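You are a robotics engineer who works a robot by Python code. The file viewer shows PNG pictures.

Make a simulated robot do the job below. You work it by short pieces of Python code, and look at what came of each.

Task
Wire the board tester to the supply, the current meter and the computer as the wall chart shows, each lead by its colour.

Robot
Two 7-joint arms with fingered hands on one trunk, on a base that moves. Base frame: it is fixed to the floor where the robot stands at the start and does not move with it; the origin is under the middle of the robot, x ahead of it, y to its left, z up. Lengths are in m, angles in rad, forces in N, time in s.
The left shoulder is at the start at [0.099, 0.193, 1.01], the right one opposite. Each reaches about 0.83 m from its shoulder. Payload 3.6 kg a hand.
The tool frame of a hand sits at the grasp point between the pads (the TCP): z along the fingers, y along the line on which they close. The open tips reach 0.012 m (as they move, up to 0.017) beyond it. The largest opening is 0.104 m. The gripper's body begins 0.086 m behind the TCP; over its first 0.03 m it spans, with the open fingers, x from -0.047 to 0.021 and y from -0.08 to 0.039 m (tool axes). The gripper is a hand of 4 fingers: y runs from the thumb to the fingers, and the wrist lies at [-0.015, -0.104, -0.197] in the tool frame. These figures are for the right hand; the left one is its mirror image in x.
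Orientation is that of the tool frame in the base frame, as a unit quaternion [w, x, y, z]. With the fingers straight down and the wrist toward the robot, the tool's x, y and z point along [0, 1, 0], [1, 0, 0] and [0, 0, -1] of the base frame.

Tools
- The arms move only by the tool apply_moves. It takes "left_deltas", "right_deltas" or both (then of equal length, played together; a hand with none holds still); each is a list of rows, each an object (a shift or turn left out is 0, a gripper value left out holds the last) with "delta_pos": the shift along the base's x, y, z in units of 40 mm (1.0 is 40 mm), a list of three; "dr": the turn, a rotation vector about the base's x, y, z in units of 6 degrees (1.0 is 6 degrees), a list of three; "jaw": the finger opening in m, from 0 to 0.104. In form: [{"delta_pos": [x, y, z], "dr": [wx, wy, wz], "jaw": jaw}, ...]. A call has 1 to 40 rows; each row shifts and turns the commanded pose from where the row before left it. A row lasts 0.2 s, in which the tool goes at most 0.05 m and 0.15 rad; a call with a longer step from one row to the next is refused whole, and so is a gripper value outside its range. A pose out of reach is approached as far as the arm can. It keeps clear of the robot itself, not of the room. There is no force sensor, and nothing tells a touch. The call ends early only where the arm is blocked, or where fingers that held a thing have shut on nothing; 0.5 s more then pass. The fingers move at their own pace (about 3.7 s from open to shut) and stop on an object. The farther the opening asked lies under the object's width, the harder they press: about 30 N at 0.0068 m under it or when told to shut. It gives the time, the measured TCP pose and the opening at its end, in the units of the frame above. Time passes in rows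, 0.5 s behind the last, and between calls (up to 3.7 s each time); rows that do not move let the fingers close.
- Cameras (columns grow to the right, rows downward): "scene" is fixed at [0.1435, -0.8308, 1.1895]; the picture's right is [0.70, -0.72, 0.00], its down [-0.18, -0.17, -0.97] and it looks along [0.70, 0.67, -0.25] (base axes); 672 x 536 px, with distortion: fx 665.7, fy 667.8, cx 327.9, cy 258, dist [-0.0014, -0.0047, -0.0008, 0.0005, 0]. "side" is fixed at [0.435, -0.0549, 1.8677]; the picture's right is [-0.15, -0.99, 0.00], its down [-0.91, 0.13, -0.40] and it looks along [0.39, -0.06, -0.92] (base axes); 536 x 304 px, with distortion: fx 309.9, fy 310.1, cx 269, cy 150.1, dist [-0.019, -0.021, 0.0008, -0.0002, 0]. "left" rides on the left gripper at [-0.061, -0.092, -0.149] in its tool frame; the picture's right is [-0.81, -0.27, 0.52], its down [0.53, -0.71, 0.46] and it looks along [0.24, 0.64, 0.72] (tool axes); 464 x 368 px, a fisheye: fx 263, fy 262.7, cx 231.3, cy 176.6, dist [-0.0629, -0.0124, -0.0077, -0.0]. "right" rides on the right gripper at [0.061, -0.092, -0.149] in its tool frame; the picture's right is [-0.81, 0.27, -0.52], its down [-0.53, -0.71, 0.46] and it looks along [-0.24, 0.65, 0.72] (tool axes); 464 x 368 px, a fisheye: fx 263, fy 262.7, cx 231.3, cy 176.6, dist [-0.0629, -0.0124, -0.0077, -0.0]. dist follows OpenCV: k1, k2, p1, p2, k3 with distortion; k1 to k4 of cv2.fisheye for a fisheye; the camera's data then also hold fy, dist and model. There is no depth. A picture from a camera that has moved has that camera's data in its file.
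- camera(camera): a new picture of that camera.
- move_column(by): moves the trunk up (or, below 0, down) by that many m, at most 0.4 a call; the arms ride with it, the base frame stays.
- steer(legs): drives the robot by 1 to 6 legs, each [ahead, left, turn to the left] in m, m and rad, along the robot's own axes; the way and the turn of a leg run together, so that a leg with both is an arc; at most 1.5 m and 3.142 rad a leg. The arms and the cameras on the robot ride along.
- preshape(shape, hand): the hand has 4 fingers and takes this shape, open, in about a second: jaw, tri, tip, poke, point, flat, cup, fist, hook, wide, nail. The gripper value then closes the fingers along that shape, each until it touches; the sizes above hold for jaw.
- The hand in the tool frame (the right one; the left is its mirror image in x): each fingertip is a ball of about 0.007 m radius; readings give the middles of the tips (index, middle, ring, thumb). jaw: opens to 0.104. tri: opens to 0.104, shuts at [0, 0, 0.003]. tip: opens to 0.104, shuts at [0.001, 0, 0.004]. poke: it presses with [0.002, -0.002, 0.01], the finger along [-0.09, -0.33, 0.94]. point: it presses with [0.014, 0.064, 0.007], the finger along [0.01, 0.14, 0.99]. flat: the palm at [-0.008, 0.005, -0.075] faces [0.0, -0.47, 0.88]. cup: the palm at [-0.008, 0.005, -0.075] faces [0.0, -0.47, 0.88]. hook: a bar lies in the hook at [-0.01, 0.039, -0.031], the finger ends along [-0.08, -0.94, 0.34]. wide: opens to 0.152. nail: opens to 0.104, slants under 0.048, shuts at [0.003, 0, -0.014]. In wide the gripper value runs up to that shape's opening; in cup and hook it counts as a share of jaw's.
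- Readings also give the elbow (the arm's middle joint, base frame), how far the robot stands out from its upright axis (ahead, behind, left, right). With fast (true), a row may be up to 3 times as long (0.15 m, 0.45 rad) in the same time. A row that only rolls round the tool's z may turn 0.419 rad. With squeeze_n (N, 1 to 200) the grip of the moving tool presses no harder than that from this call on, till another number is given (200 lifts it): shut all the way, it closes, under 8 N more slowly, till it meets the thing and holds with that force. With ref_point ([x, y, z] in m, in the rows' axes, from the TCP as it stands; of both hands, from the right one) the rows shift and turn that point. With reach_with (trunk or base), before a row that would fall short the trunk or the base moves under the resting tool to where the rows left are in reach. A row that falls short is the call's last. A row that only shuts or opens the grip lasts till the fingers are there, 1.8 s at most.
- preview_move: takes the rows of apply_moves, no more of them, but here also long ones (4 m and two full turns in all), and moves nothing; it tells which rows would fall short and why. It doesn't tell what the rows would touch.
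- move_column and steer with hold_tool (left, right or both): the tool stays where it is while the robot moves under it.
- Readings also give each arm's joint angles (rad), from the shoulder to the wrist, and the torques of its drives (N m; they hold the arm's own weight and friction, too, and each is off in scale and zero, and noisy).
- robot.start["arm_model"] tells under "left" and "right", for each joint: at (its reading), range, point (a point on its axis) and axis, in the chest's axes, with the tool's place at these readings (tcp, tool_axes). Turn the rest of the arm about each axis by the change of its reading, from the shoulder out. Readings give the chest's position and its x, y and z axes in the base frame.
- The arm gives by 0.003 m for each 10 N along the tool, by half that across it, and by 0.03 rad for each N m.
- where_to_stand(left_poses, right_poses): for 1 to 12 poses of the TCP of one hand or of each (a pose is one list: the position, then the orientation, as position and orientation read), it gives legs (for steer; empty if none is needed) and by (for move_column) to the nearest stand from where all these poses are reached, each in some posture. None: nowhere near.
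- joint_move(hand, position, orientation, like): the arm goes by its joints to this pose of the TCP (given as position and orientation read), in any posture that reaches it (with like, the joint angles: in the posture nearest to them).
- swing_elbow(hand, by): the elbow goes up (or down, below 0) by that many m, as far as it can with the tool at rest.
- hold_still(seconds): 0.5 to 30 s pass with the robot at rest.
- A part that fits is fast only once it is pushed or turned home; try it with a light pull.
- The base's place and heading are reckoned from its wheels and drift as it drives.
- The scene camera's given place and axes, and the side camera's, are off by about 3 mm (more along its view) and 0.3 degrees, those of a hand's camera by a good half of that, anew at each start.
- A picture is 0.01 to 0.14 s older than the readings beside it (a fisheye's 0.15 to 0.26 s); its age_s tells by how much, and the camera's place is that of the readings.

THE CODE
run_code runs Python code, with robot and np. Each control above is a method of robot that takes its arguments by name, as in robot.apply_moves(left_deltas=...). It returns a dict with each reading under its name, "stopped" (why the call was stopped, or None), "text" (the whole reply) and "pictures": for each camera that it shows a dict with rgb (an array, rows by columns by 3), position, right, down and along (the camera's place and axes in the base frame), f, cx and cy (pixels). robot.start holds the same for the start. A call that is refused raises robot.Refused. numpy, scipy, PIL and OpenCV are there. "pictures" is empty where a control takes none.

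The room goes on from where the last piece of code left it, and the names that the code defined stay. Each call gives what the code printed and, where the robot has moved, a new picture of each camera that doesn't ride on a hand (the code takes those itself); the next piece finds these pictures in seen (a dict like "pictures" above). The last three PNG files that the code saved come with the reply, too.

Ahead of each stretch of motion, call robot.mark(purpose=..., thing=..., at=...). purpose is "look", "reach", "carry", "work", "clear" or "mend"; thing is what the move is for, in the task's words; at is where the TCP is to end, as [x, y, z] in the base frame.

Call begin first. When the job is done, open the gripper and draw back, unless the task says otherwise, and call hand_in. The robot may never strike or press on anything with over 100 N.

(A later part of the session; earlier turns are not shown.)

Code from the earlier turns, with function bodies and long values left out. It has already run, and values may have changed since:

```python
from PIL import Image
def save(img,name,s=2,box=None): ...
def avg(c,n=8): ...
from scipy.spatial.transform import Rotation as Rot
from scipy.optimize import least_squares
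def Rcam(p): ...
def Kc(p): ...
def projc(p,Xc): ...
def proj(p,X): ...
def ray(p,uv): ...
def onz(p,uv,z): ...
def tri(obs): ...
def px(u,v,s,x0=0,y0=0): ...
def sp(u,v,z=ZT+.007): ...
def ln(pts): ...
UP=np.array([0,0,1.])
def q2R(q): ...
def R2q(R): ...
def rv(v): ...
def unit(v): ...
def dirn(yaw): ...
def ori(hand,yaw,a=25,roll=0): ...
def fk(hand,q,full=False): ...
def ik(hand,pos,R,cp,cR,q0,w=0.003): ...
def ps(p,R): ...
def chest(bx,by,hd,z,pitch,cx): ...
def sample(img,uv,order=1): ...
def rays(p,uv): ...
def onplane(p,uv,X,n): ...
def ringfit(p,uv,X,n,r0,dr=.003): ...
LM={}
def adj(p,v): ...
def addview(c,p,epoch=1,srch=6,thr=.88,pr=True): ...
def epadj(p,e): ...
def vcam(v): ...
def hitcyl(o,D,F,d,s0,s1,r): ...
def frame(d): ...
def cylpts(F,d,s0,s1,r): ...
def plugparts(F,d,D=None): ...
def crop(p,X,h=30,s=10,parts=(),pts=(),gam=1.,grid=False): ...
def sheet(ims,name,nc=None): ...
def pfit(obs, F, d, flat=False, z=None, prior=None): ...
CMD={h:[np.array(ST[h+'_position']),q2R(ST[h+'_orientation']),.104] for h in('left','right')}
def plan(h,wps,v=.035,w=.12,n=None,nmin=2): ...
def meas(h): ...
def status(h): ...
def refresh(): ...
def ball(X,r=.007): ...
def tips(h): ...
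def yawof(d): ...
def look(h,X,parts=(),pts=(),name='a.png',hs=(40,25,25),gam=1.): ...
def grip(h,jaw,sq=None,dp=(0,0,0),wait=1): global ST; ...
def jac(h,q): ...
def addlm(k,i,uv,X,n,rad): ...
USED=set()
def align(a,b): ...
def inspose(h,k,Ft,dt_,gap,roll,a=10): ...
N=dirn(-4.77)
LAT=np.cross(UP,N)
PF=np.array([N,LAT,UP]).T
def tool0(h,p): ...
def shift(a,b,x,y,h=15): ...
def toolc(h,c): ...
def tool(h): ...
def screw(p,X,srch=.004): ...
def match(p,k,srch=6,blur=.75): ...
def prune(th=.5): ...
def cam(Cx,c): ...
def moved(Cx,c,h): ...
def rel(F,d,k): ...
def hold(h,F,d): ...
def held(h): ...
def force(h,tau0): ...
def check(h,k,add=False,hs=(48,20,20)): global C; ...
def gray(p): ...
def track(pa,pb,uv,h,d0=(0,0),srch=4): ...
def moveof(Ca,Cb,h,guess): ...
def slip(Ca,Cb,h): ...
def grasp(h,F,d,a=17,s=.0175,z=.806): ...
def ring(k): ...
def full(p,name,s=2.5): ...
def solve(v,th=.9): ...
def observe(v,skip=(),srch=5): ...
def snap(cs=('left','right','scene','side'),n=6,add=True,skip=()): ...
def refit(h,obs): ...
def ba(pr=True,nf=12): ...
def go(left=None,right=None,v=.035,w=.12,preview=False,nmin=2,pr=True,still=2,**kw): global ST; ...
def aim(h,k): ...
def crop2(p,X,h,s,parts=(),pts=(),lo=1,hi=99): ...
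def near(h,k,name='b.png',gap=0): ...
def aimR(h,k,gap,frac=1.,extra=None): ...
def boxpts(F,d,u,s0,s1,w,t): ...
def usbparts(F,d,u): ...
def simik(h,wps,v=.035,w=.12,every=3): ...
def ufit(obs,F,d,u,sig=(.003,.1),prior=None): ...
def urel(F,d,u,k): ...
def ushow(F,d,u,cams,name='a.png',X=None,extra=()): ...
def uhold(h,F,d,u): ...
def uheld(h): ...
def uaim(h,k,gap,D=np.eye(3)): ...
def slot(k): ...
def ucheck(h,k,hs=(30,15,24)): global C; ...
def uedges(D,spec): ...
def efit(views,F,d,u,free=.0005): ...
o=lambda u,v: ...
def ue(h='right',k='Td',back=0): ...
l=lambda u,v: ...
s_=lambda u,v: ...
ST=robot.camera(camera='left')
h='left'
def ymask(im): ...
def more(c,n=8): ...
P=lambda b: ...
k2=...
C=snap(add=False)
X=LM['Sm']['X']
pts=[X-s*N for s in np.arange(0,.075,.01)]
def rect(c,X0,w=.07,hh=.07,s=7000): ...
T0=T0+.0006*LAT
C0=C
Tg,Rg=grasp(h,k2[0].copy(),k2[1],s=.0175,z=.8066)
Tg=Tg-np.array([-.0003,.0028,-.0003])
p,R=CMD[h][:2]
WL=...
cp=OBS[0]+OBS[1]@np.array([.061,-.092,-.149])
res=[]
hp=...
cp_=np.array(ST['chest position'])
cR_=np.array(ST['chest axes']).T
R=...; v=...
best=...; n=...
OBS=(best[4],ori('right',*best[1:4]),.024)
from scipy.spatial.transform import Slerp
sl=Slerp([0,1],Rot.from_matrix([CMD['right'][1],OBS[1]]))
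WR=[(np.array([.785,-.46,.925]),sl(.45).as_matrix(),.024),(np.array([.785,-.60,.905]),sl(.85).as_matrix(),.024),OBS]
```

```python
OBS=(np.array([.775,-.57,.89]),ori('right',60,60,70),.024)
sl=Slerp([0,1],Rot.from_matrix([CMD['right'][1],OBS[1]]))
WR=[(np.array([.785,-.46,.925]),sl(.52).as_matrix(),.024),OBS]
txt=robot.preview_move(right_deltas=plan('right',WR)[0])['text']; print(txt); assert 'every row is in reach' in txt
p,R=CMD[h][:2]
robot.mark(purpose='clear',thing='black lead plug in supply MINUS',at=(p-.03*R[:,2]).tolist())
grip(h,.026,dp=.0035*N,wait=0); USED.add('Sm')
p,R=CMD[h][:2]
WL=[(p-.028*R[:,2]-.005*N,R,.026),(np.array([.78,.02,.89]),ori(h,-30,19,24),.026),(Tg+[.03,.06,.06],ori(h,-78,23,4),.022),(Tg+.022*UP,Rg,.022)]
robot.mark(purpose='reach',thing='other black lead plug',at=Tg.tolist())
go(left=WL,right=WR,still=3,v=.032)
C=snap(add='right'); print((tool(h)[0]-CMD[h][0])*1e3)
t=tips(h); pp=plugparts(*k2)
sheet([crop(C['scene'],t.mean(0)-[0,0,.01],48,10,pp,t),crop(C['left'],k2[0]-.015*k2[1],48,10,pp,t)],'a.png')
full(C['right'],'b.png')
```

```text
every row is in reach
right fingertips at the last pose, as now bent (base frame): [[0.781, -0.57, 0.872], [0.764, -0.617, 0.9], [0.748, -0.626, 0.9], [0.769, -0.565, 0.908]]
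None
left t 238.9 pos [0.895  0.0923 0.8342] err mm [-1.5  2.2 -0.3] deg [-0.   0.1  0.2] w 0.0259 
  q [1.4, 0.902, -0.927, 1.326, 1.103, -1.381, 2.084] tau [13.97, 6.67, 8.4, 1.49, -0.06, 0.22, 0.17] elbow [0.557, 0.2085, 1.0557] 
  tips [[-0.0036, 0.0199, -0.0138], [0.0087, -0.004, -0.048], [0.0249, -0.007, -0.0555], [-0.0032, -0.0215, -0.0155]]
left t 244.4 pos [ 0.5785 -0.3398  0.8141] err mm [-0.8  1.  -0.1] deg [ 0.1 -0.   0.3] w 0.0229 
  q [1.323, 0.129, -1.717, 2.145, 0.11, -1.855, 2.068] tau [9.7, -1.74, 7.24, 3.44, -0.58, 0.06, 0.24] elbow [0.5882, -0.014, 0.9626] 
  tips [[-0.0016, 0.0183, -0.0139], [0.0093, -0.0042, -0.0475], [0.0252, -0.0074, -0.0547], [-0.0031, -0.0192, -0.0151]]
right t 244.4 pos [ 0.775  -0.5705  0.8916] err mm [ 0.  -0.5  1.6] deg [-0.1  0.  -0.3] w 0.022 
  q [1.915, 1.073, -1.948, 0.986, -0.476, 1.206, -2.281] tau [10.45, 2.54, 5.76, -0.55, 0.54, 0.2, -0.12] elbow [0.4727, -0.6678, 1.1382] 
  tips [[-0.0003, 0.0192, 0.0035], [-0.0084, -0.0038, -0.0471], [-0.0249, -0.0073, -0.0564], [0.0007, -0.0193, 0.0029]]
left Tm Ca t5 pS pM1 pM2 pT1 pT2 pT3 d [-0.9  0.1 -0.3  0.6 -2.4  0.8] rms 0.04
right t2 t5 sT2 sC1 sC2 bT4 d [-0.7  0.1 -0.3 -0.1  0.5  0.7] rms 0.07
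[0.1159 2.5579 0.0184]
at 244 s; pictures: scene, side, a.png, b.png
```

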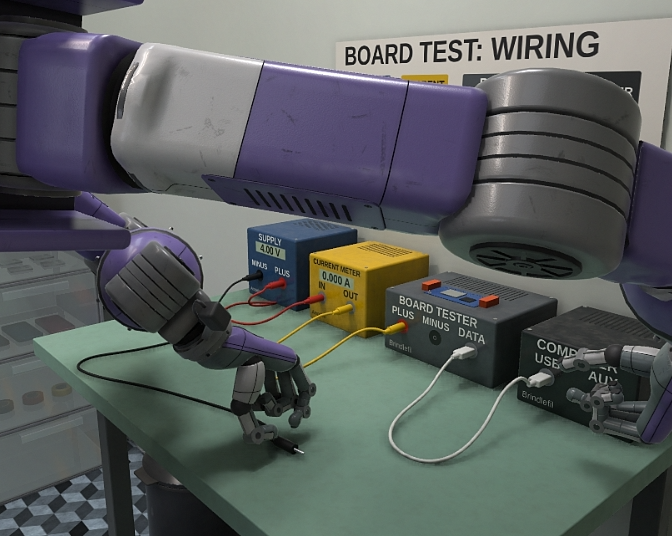

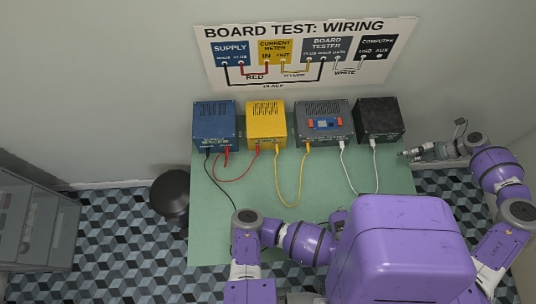

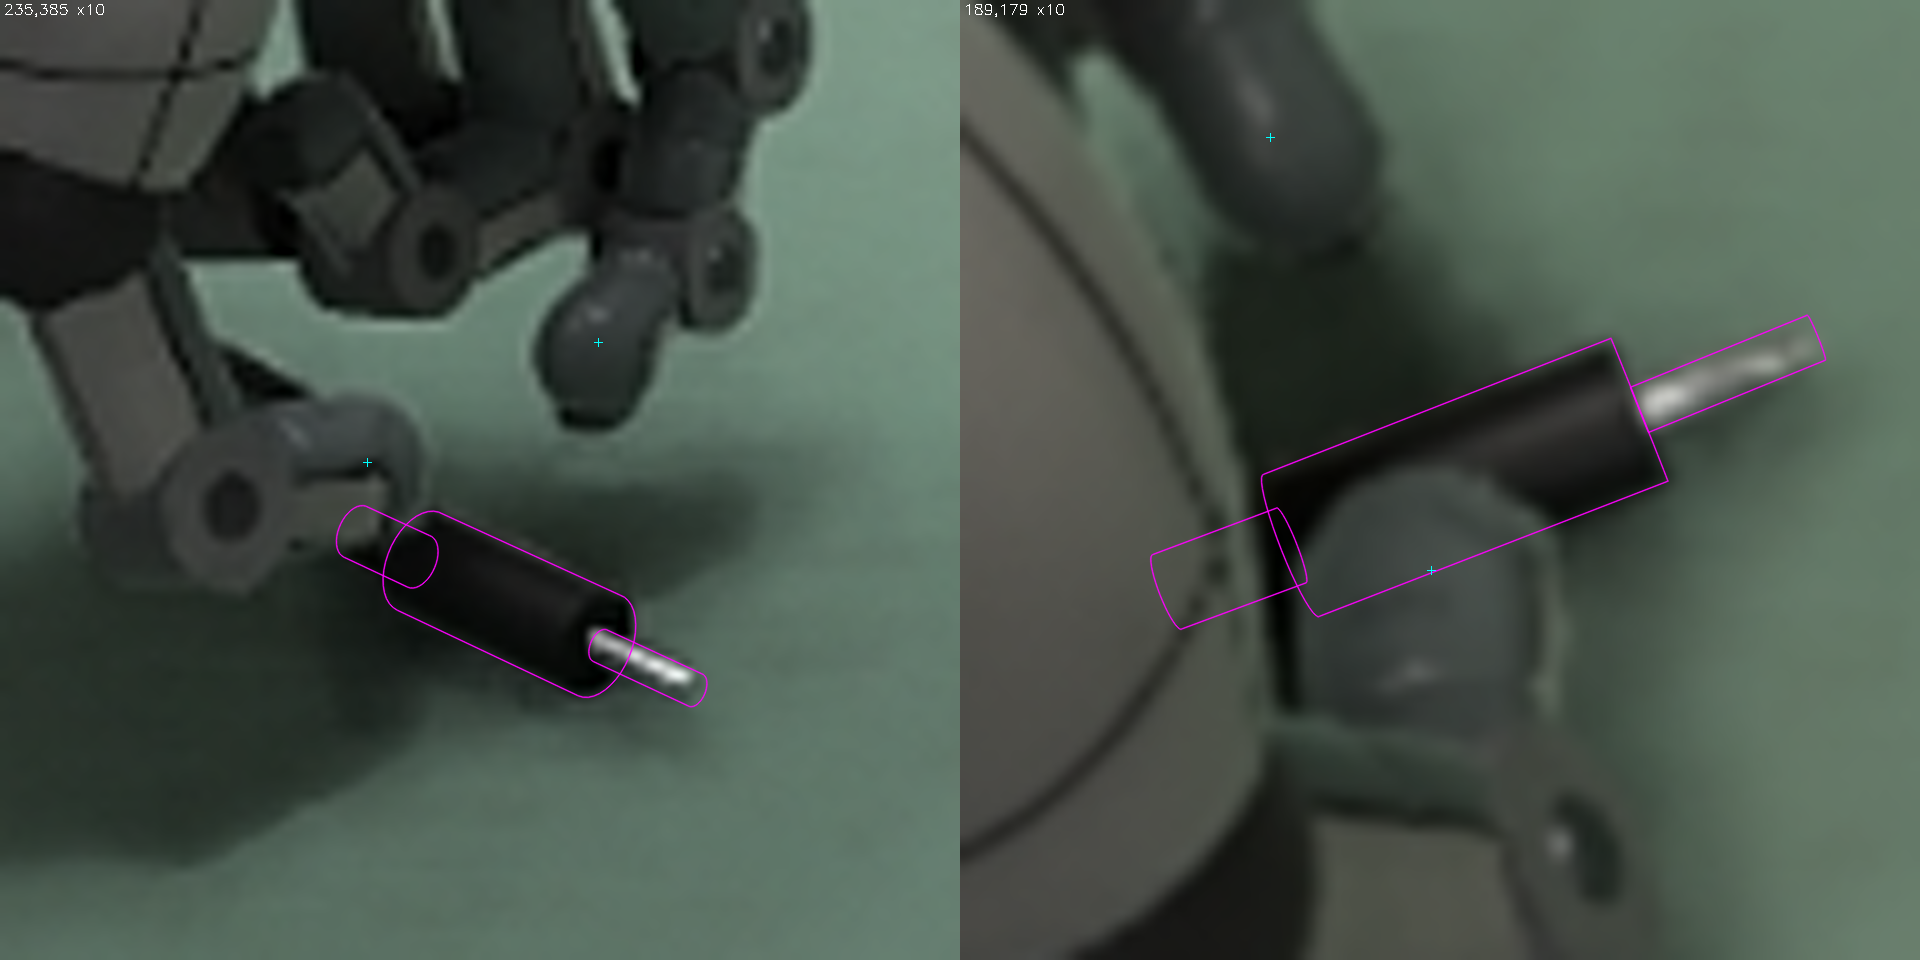

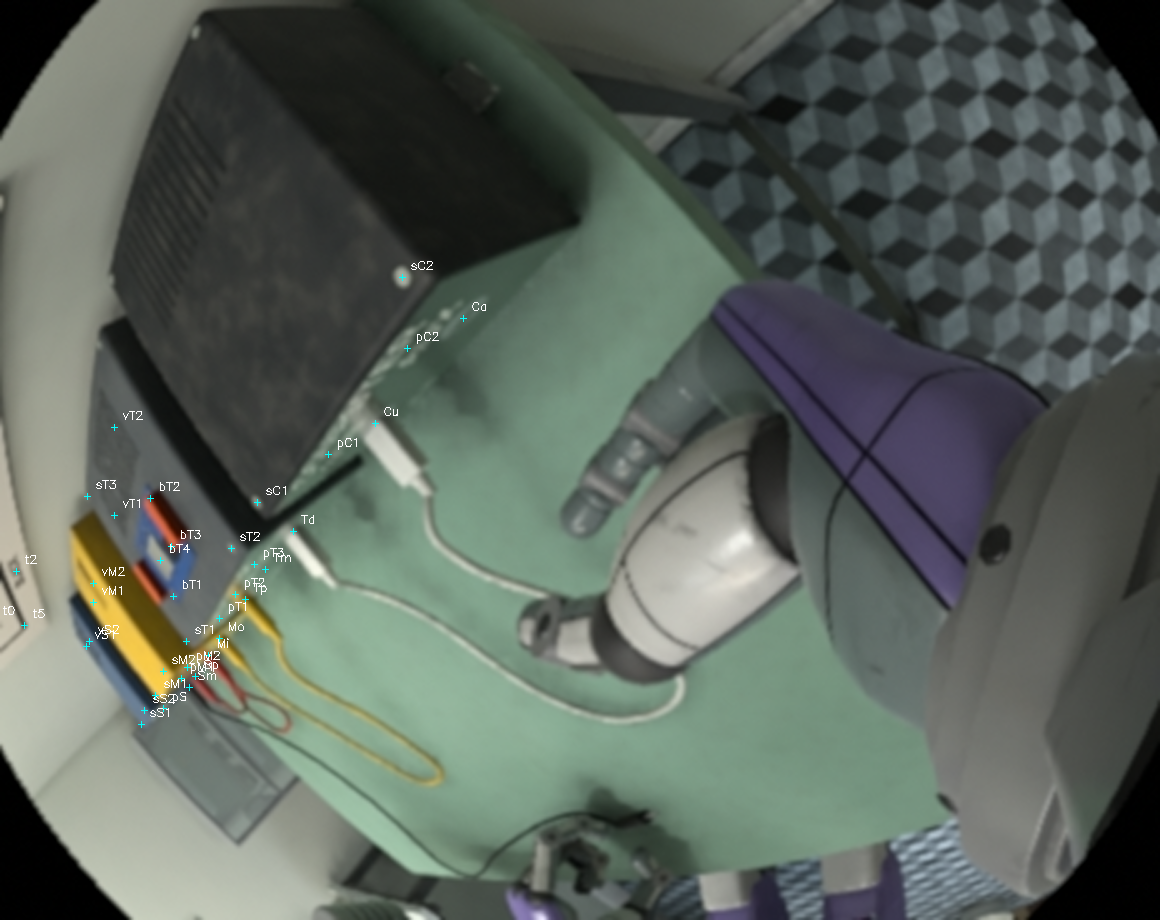

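```python
Tg=Tg+np.array([0,-.0005,-.0002])
tau0=np.array(ST['left_joint torques'])
go(left=[(Tg,Rg)],v=.008,still=1)
print(force(h,tau0))
grip(h,0,5,wait=1)
assert .003<ST['left_grip_width']<.014
robot.mark(purpose='carry',thing='black lead plug to tester MINUS',at=(LM['Tm']['X']-.018*N-.012*UP).tolist())
go(left=[(Tg+[.003,0,.03],Rg)],v=.008,squeeze_n=14,still=3)
C=snap(add=False); more('scene'); print((tool(h)[0]-CMD[h][0])*1e3)
t=tips(h); F,d=held(h)
sheet([crop(C['left'],F-.008*d,40,12,plugparts(F,d),t,.7),crop(C['scene'],F-.008*d,24,20,plugparts(F,d),(),.7)],'a.png')
Image.fromarray(crop(C['right'],F-.008*d,24,20,plugparts(F,d),(),.7)).save('b.png')
```

```text
left t 245.8 pos [ 0.5786 -0.34    0.7929] err mm [-0.7  1.3  0.9] deg [-0.2 -0.1  0.2] w 0.023 
  q [1.309, 0.14, -1.756, 2.098, 0.079, -1.798, 2.091] tau [8.14, -1.71, 5.61, 2.31, 0.02, -0.16, 0.17] elbow [0.5838, -0.0112, 0.955] 
  tips [[-0.0016, 0.0183, -0.0139], [0.0093, -0.0042, -0.0475], [0.0252, -0.0074, -0.0547], [-0.0032, -0.0195, -0.0166]]
[ 0.2 -0.5  4.4]
None
left t 247.5 pos [ 0.5786 -0.3401  0.7927] err mm [-0.7  1.2  0.7] deg [-0.2 -0.1  0.2] w 0.0078 
  q [1.309, 0.138, -1.756, 2.096, 0.079, -1.798, 2.089] tau [8.62, -1.85, 5.7, 2.47, -0.13, -0.04, 0.21] elbow [0.586, -0.0087, 0.9552] 
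  tips [[-0.0043, 0.0097, -0.0142], [0.0092, -0.0041, -0.0531], [0.0258, -0.0071, -0.0604], [-0.0031, -0.0129, -0.016]]
left t 249.5 pos [ 0.5801 -0.3395  0.8208] err mm [-2.2  1.8 -1.2] deg [-0.1 -0.1  0.2] w 0.0057 
  q [1.328, 0.127, -1.696, 2.155, 0.122, -1.869, 2.054] tau [9.27, -2.62, 7.06, 3.0, -0.62, 0.04, 0.2] elbow [0.5902, -0.0135, 0.9611] 
  tips [[-0.0042, 0.0091, -0.0136], [0.0087, -0.0025, -0.0587], [0.0253, -0.0037, -0.0654], [-0.0029, -0.0127, -0.0143]]
left Tm Ca t0 t2 t5 pS pM1 pM2 pT1 pT2 pT3 bT4 d [-1.1  0.  -0.3  0.1 -1.3 -0.1] rms 0.05
right t2 t5 pC2 sT2 sC1 sC2 bT4 d [-0.6 -0.  -0.2  0.2  0.7  0.4] rms 0.09
[-0.1866  2.2147 -0.7066]
at 250 s; pictures: scene, side, a.png, b.png
```

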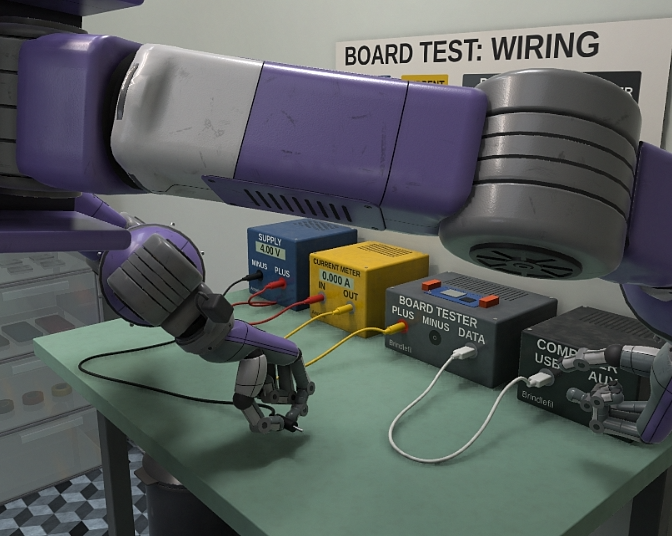

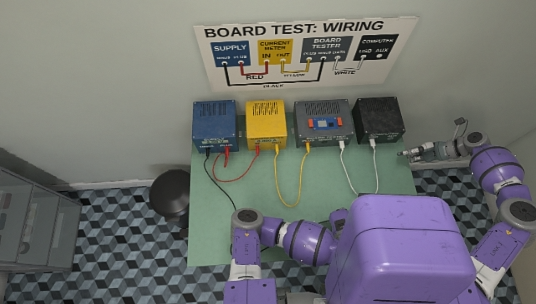

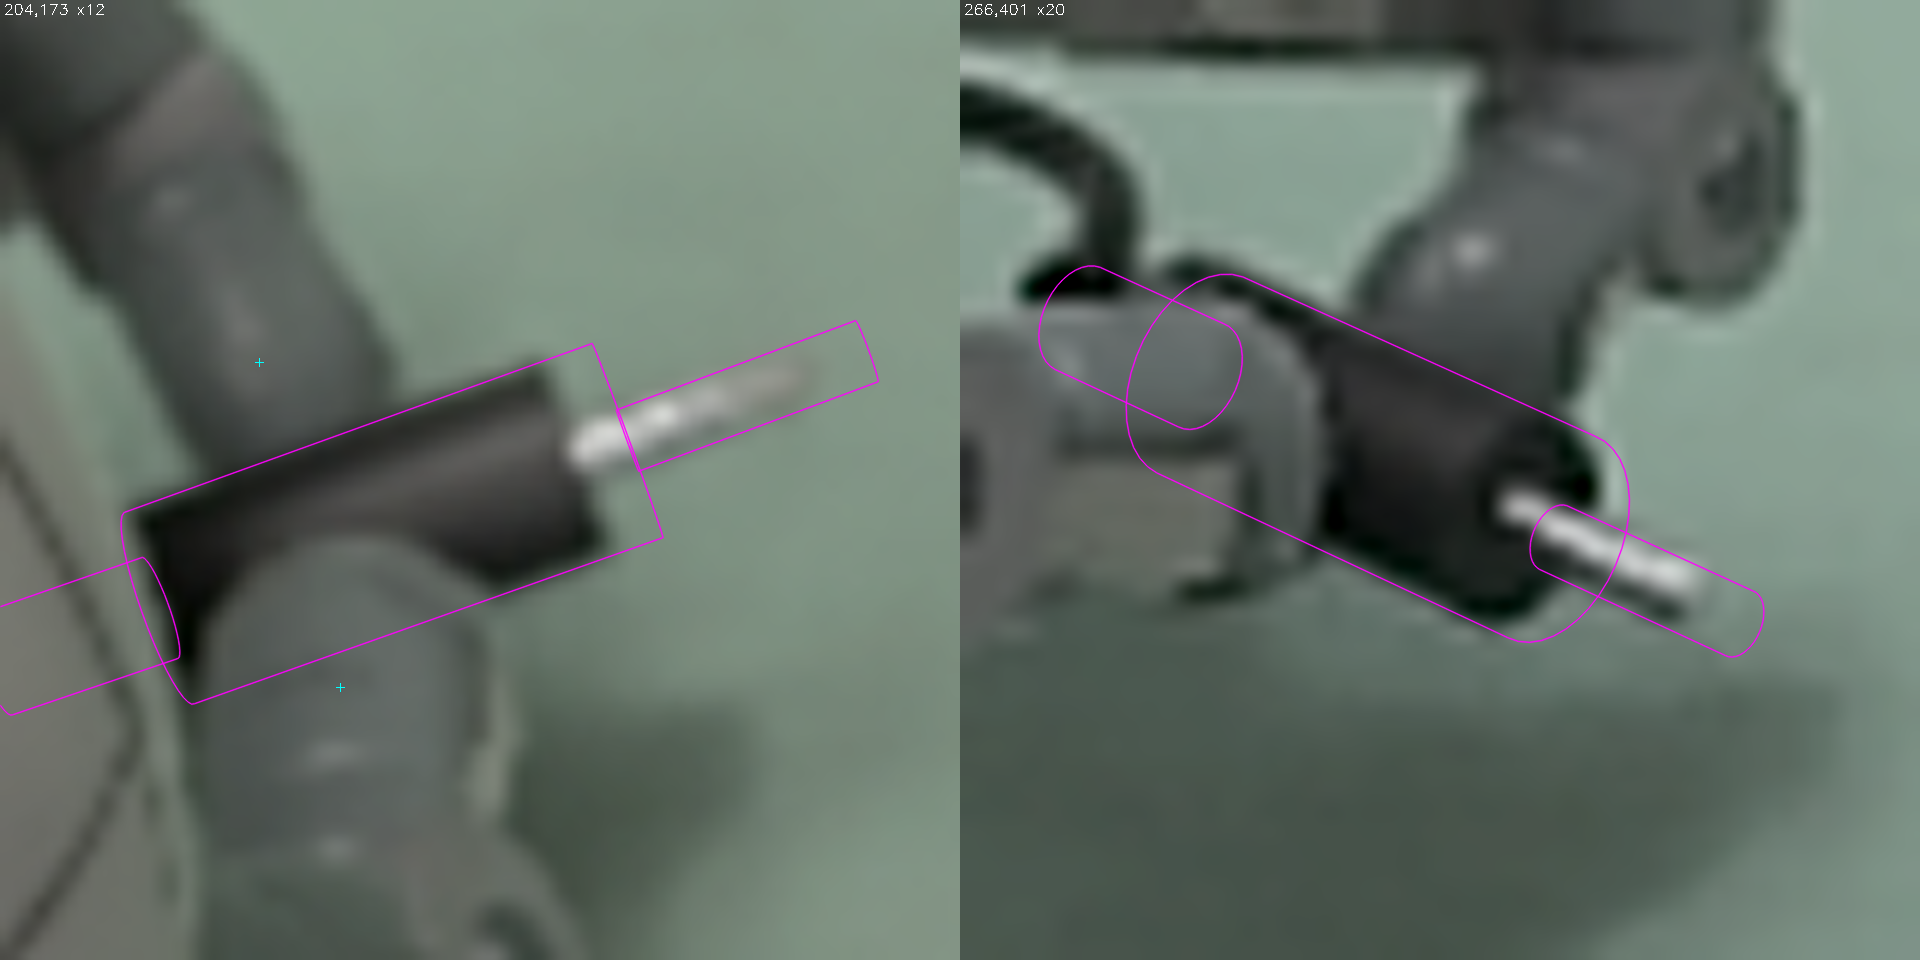

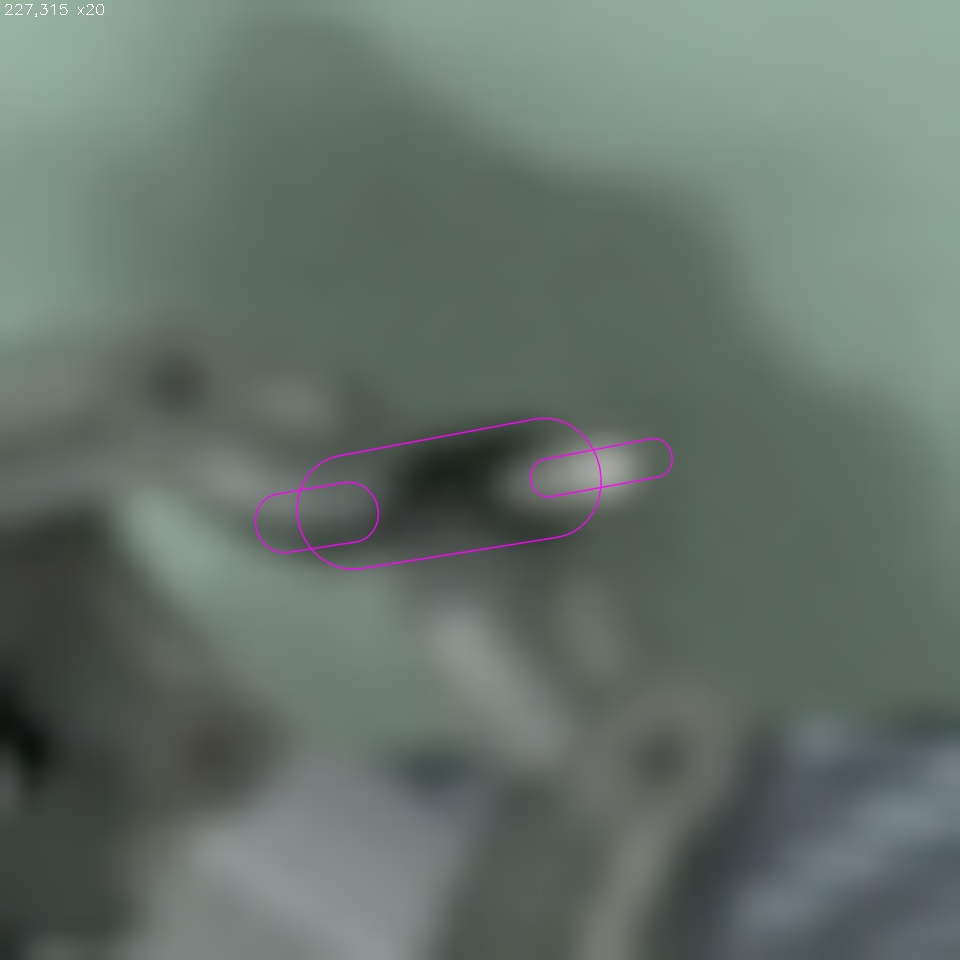

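```python
cl,cr,cs=C['left'],C['right'],C['scene']
F,d=pfit([(cl,px(576,455,12,204,173),0),(cl,px(820,368,12,204,173),.014),(cl,px(170,600,12,204,173),None),
          (cs,px(562,521,20,266,401),0),(cs,px(715,594,20,266,401),None),(cs,px(195,357,20,266,401),None)],*held(h))
hold(h,F,d); p,R=tool(h); Ft,dt_=(F-p)@R,d@R; print(Ft,dt_)
assert np.linalg.norm(Ft-[-.0175,-.005,-.0065])<.002 and np.linalg.norm(dt_-[-.959,-.045,.28])<.05
Cg=C
Ti,Ri=inspose(h,'Tm',Ft,dt_,.026,5,17); Ti=Ti-.003*LAT+.0015*UP
W=[(np.array([.65,-.335,.865]),ori(h,-66,24,3)),(np.array([.75,-.325,.88]),ori(h,-26,22,5)),(Ti-.022*N+[0,0,.016],Ri),(Ti,Ri)]
rows=plan(h,W,.025,.12)[0]; txt=robot.preview_move(left_deltas=rows+[dict(delta_pos=(N*.9).tolist())])['text']; print(len(rows),txt); simik(h,W,v=.025); assert 'every row is in reach' in txt
go(left=W,v=.025,still=3,squeeze_n=16)
tau0=np.array(ST['left_joint torques'])
check(h,'Tm',add='left'); slip(Cg,C,h); more('scene'); more('right')
full(C['left'],'b.png')
X=LM['Tm']['X']; pts=[X-s*N for s in np.arange(0,.075,.01)]; F,d=held(h)
sheet([crop2(C['scene'],F-.005*N,30,16,pts=pts),crop2(C['right'],F-.005*N,30,16,plugparts(LM['Tp']['X'],N)[::2],pts=pts)],'c.png')
```

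```text
F [ 0.5782 -0.3544  0.8324] yaw -89.5 pitch 1.8 res [ 0.2  0.1 -0.2 -0.  -0.1 -0.1  0.1 -0.1 -0.   0.   0.  -0.  -0.   0. ]
[-0.0177 -0.0049 -0.0062] [-0.9631 -0.0593  0.2624]
19 left hand would fall short: row 20 (row 20: joint 2 at its end (1 is at the shoulder); short by 0.03 m and 0.0 rad; the last pose is in reach with the trunk moved by -0.1 m; with reach_with the robot looks for a place from which the rows are in reach)
left fingertips at the last pose, as now bent (base frame): [[0.87, -0.315, 0.847], [0.845, -0.323, 0.889], [0.828, -0.324, 0.892], [0.868, -0.337, 0.85]]
0 [ 0.59 -0.34  0.83] [ 1.33  0.13 -1.67  2.15  0.13 -1.87  2.06] 0.0000 [ 0.59 -0.01  0.96] [ 0.48 -0.28  1.01]
3 [ 0.63 -0.34  0.86] [ 1.33  0.14 -1.52  2.13  0.15 -1.94  2.16] 0.0000 [ 0.59 -0.01  0.97] [ 0.51 -0.28  1.04]
6 [ 0.68 -0.33  0.87] [ 1.47  0.09 -1.51  1.99  0.33 -2.01  2.43] 0.0001 [ 0.62 -0.03  1.  ] [ 0.55 -0.31  1.05]
9 [ 0.73 -0.33  0.88] [ 1.69  0.   -1.59  1.75  0.64 -2.01  2.78] 0.0000 [ 0.65 -0.06  1.06] [ 0.6  -0.35  1.06]
12 [ 0.77 -0.32  0.88] [ 1.74 -0.11 -1.57  1.41  0.79 -2.01  2.9 ] 0.0000 [ 0.64 -0.09  1.08] [ 0.66 -0.38  1.06]
15 [ 0.81 -0.32  0.85] [ 1.73 -0.29 -1.52  0.86  0.83 -1.93  2.83] 0.0000 [ 0.62 -0.15  1.08] [ 0.74 -0.41  1.05]
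18 [ 0.83 -0.32  0.83] [ 1.73 -0.39 -1.55  0.59  0.81 -1.8   2.71] 0.0000 [ 0.61 -0.17  1.09] [ 0.77 -0.41  1.03]
Traceback (most recent call last):
  File "code125", line 10, in <module>
    rows=plan(h,W,.025,.12)[0]; txt=robot.preview_move(left_deltas=rows+[dict(delta_pos=(N*.9).tolist())])['text']; print(len(rows),txt); simik(h,W,v=.025); assert 'every row is in reach' in txt
                                                                                                                                                                    ^^^^^^^^^^^^^^^^^^^^^^^^^^^^^^
AssertionError
at 250 s; pictures: scene, side
```

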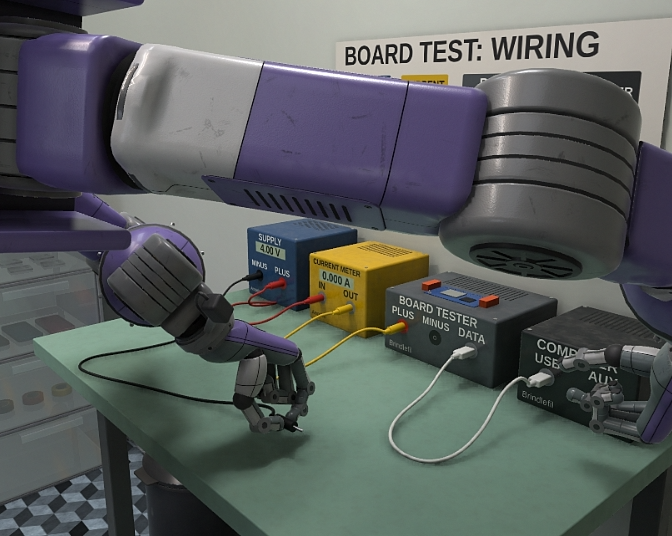

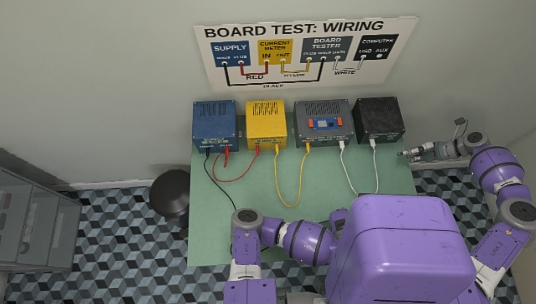

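```python
print({k:ST[k] for k in ST if 'base' in k or 'stands' in k or 'column' in k or 'trunk' in k})
for roll in(11,14,17):
    Ti,Ri=inspose(h,'Tm',Ft,dt_,.026,roll,17); Ti=Ti-.003*LAT+.0015*UP
    W=[(np.array([.65,-.335,.865]),ori(h,-66,26,10)),(np.array([.75,-.325,.88]),ori(h,-26,24,roll+5)),(Ti-.022*N+[0,0,.016],Ri),(Ti,Ri),(Ti+.038*N,Ri)]
    rows=plan(h,W,.025,.12)[0]; print(roll,robot.preview_move(left_deltas=rows)['text'][:200]); simik(h,W,v=.025,every=6)
Ti,Ri=inspose(h,'Tm',Ft,dt_,.026,6,17)
qq=Rot.from_matrix(Ri).as_quat()[[3,0,1,2]].tolist()
print(robot.where_to_stand(left_poses=[(Ti+.05*N-.01*LAT).tolist()+qq,Ti.tolist()+qq])['text'])
```

```text
{'trunk travel left (down, up)': [-0.406, 0.13], 'stands out': [0.584, 0.26, 0.271, 0.593]}
11 left hand would fall short: row 22 (row 22: joint 2 at its end (1 is at the shoulder); short by 0.008 m and 0.0 rad; the last pose is in reach with the trunk moved by -0.05 m; with reach_with the robo
0 [ 0.59 -0.34  0.83] [ 1.33  0.14 -1.67  2.16  0.14 -1.86  2.06] 0.0000 [ 0.59 -0.01  0.96] [ 0.48 -0.28  1.01]
6 [ 0.67 -0.33  0.87] [ 1.3   0.14 -1.34  2.05  0.26 -1.95  2.27] 0.0000 [ 0.59 -0.01  0.96] [ 0.56 -0.28  1.06]
12 [ 0.76 -0.32  0.88] [ 1.54  0.01 -1.33  1.62  0.57 -2.01  2.78] 0.0000 [ 0.63 -0.05  1.03] [ 0.66 -0.34  1.08]
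18 [ 0.84 -0.33  0.83] [ 1.66 -0.3  -1.35  0.74  0.66 -1.81  2.71] 0.0000 [ 0.62 -0.15  1.07] [ 0.77 -0.39  1.04]
21 [ 0.87 -0.33  0.83] [ 1.77 -0.4  -1.56  0.43  0.9  -1.63  2.62] 0.0067 [ 0.61 -0.18  1.1 ] [ 0.8  -0.39  1.04]
14 every row is in reach
left fingertips at the last pose, as now bent (base frame): [[0.872, -0.315, 0.845], [0.848, -0.317, 0.888], [0.831, -0.317, 0.891], [0.87, -0.336, 0.852]]
0 [ 0.59 -0.34  0.83] [ 1.33  0.14 -1.67  2.16  0.14 -1.86  2.06] 0.0000 [ 0.59 -0.01  0.96] [ 0.48 -0.28  1.01]
6 [ 0.67 -0.33  0.87] [ 1.3   0.14 -1.33  2.05  0.26 -1.94  2.27] 0.0000 [ 0.59 -0.01  0.96] [ 0.56 -0.28  1.06]
12 [ 0.76 -0.32  0.88] [ 1.47  0.02 -1.25  1.65  0.51 -2.01  2.73] 0.0000 [ 0.62 -0.05  1.01] [ 0.66 -0.33  1.08]
18 [ 0.84 -0.33  0.83] [ 1.63 -0.26 -1.27  0.82  0.61 -1.82  2.71] 0.0000 [ 0.62 -0.14  1.06] [ 0.77 -0.38  1.04]
21 [ 0.87 -0.33  0.83] [ 1.74 -0.4  -1.37  0.42  0.74 -1.62  2.58] 0.0010 [ 0.61 -0.18  1.09] [ 0.81 -0.38  1.04]
17 every row is in reach
left fingertips at the last pose, as now bent (base frame): [[0.872, -0.315, 0.844], [0.848, -0.314, 0.887], [0.831, -0.314, 0.89], [0.87, -0.336, 0.852]]
0 [ 0.59 -0.34  0.83] [ 1.33  0.14 -1.67  2.16  0.14 -1.86  2.06] 0.0000 [ 0.59 -0.01  0.96] [ 0.48 -0.28  1.01]
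6 [ 0.67 -0.33  0.87] [ 1.29  0.15 -1.32  2.06  0.27 -1.93  2.27] 0.0000 [ 0.59 -0.01  0.96] [ 0.56 -0.28  1.06]
12 [ 0.76 -0.32  0.88] [ 1.4   0.03 -1.16  1.68  0.44 -2.01  2.66] 0.0000 [ 0.61 -0.05  0.99] [ 0.66 -0.32  1.08]
18 [ 0.84 -0.33  0.83] [ 1.58 -0.23 -1.19  0.89  0.55 -1.83  2.7 ] 0.0000 [ 0.62 -0.13  1.05] [ 0.77 -0.37  1.04]
21 [ 0.87 -0.33  0.83] [ 1.67 -0.35 -1.18  0.54  0.56 -1.67  2.57] 0.0000 [ 0.61 -0.16  1.08] [ 0.81 -0.37  1.04]
legs: [[0.15, -0.075, 0.0]]
by: 0.0
at 250 s; pictures: scene, side
```

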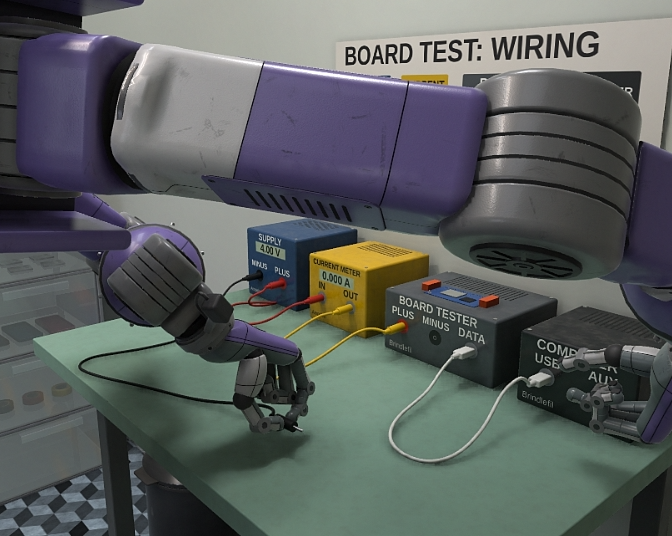

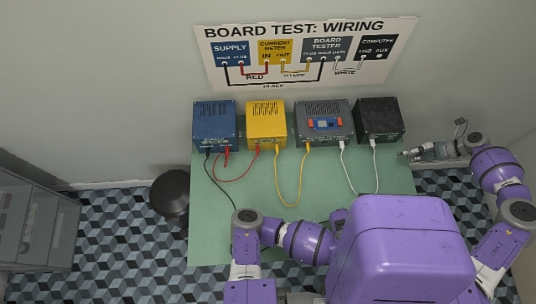

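```python
p,R=tool(h); J=p+np.array([[-.012,.0245,-.0145],[-.012,.041,-.034]])@R.T
sheet([crop(C['scene'],J[1],40,12,(),J,.6),crop(C['right'],J[1],40,12,(),J,.6)],'a.png')
```

```text
at 250 s; pictures: a.png
```

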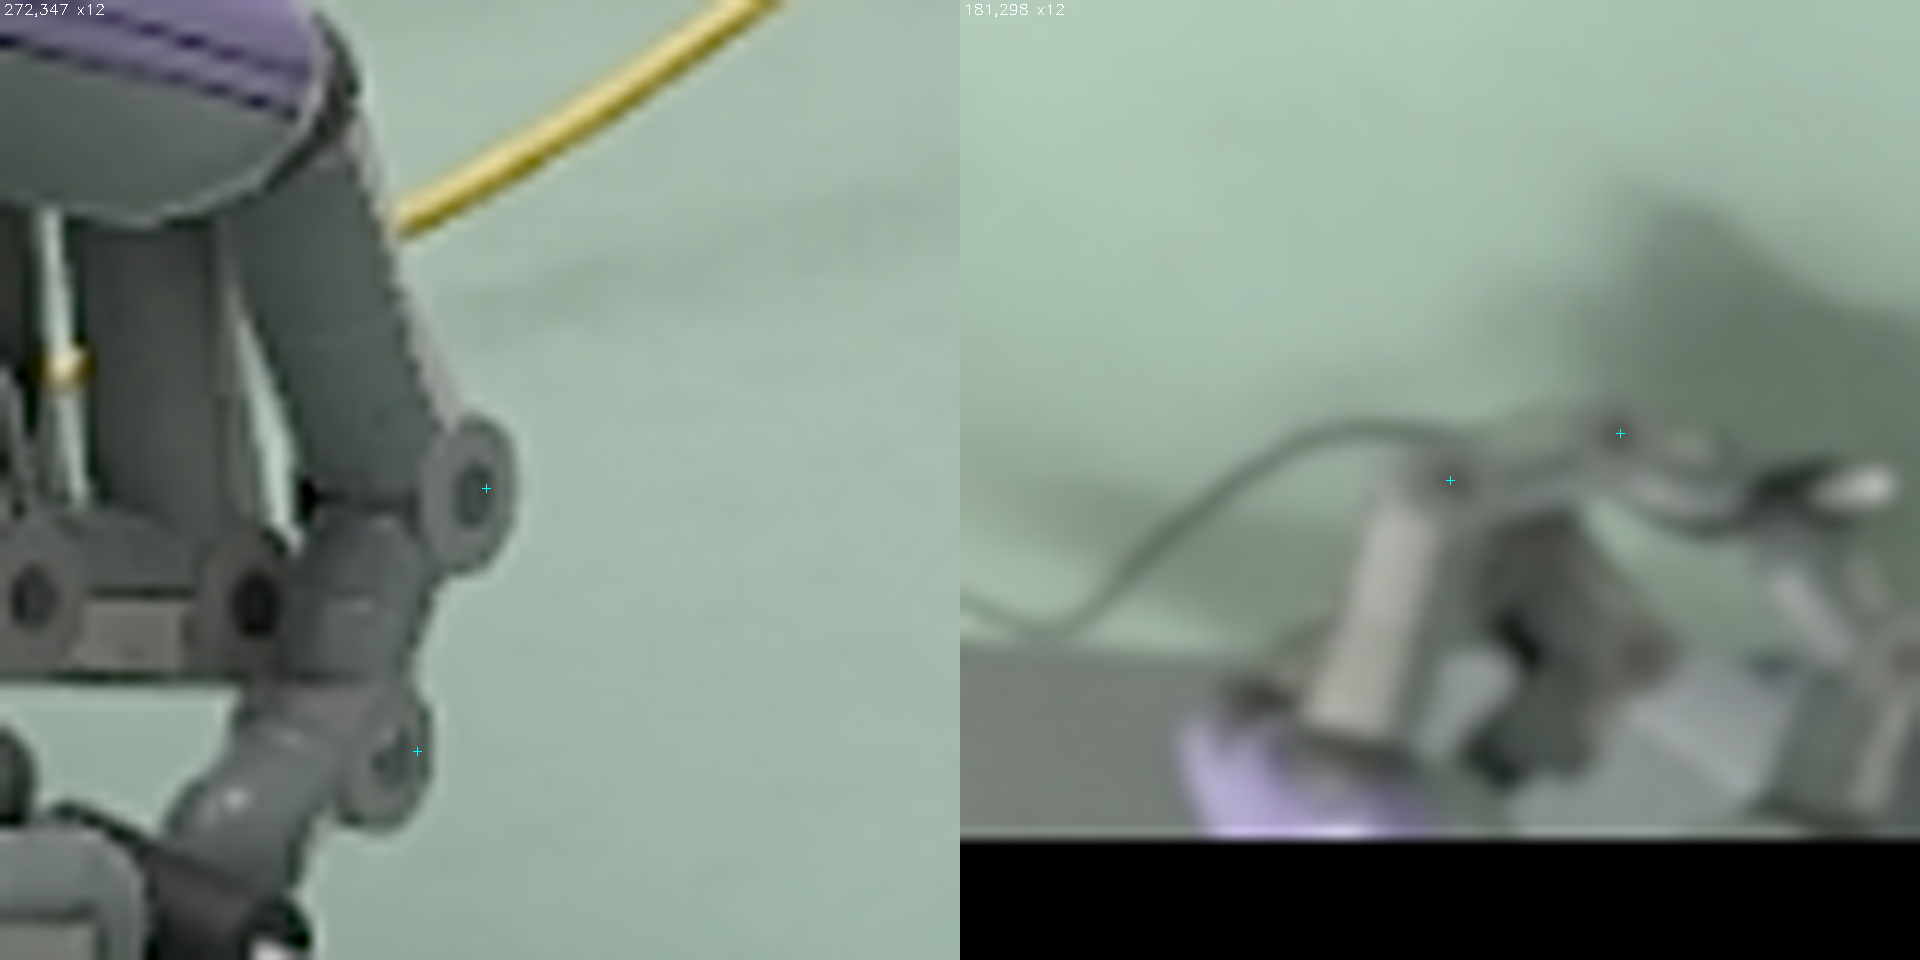

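```python
def tri2(obs,X0):
    s=least_squares(lambda X:np.concatenate([proj(c,X)-u for c,u in obs]),X0,x_scale=1e-3); return s.x,np.round(s.fun,1)
PIP,e1=tri2([(cs,px(474,496,12,272,347)),(cr,px(492,482,12,181,298))],J[1]); DIP,e2=tri2([(cs,px(392,760,12,272,347)),(cr,px(657,433,12,181,298))],J[0])
PIPt,DIPt=(PIP-p)@R,(DIP-p)@R; print(PIPt,e1,DIPt,e2)
for roll in(12,15,17,20,25,30):
    T,Rr=inspose(h,'Tm',Ft,dt_,0,roll,17)
    o=[]
    for dx in(0,.015):
        Q=np.array([T+Rr@(DIPt+(PIPt-DIPt)*f+[dx,0,0])-LM['Tp']['X'] for f in np.linspace(0,1,11)])@PF
        o.append(np.linalg.norm(Q[:,1:],axis=1).min()-.0073-.0057)
    print(roll,np.round(np.array(o)*1e3,1),np.round(Q[-1]*1e3,1))
```

```text
[-0.011   0.0401 -0.0337] [-0.  -0.1  0.1 -0.1] [-0.0092  0.0237 -0.014 ] [-0.  -0.1  0.1 -0.1]
12 [7.2 6. ] [-30.6 -15.4  11.2]
15 [4.9 4.2] [-30.6 -14.8   8.7]
17 [3.4 3.2] [-30.6 -14.5   7.1]
20 [1.5 1.9] [-30.6 -14.2   4.6]
25 [-0.9  1. ] [-30.6 -14.    0.4]
30 [-1.6  1.6] [-30.6 -14.1  -3.8]
at 250 s; pictures: none, as the robot has not moved
```

```python
Ti,Ri=inspose(h,'Tm',Ft,dt_,.026,17,17); Ti=Ti-.003*LAT+.0015*UP
W=[(np.array([.65,-.335,.862]),ori(h,-66,26,12)),(np.array([.75,-.33,.875]),ori(h,-26,24,22)),(Ti-.022*N+[0,-.002,.014],Ri),(Ti,Ri)]
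txt=robot.preview_move(left_deltas=plan(h,W+[(Ti+.04*N,Ri)],.025,.12)[0])['text']; print(txt); assert 'every row is in reach' in txt
go(left=W,v=.025,still=3,squeeze_n=16)
tau0=np.array(ST['left_joint torques'])
check(h,'Tm',add='left'); slip(Cg,C,h); more('scene'); more('right')
full(C['left'],'b.png')
X=LM['Tm']['X']; pts=[X-s*N for s in np.arange(0,.075,.01)]; F,d=held(h)
sheet([crop2(C['scene'],F-.005*N,30,16,pts=pts),crop2(C['right'],F-.005*N,30,16,plugparts(LM['Tp']['X'],N)[::2],pts=pts)],'c.png')
```

```text
every row is in reach
left fingertips at the last pose, as now bent (base frame): [[0.874, -0.315, 0.844], [0.85, -0.315, 0.888], [0.833, -0.314, 0.891], [0.872, -0.336, 0.852]]
left t 254.0 pos [ 0.8326 -0.325   0.8344] err mm [-1.2  1.5  0.7] deg [ 0.1 -0.   0. ] w 0.0053 
  q [1.67, -0.185, -1.384, 0.93, 0.775, -1.789, 2.801] tau [15.99, -1.51, 6.74, 1.99, -0.34, -0.23, 0.26] elbow [0.6298, -0.1167, 1.0647] 
  tips [[-0.0041, 0.0075, -0.0142], [0.0087, -0.0025, -0.0587], [0.0253, -0.0037, -0.0654], [-0.0045, -0.0125, -0.0143]]
left sT1 sT2 bT3 bT4 d [-3.   1.   1.1  1.7 -4.8  0.8] rms 0.13
right t2 t5 pC2 sT2 sC1 sC2 bT4 d [-0.7 -0.  -0.4 -0.1  1.2  0.6] rms 0.13
Tm tip (ahead,left,up) mm [-16.    1.1   1.3] dir deg (left,up) [-0.   0.1]
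tool-cmd [-3.9  4.2 -0.3] force [0. 0. 0.]
plug, thumb, index px [array([ 0.2, -1.5]), array([ 2.4, -0.2]), array([0. , 0.7])]
at 254 s; pictures: scene, side, a.png, b.png, c.png
```

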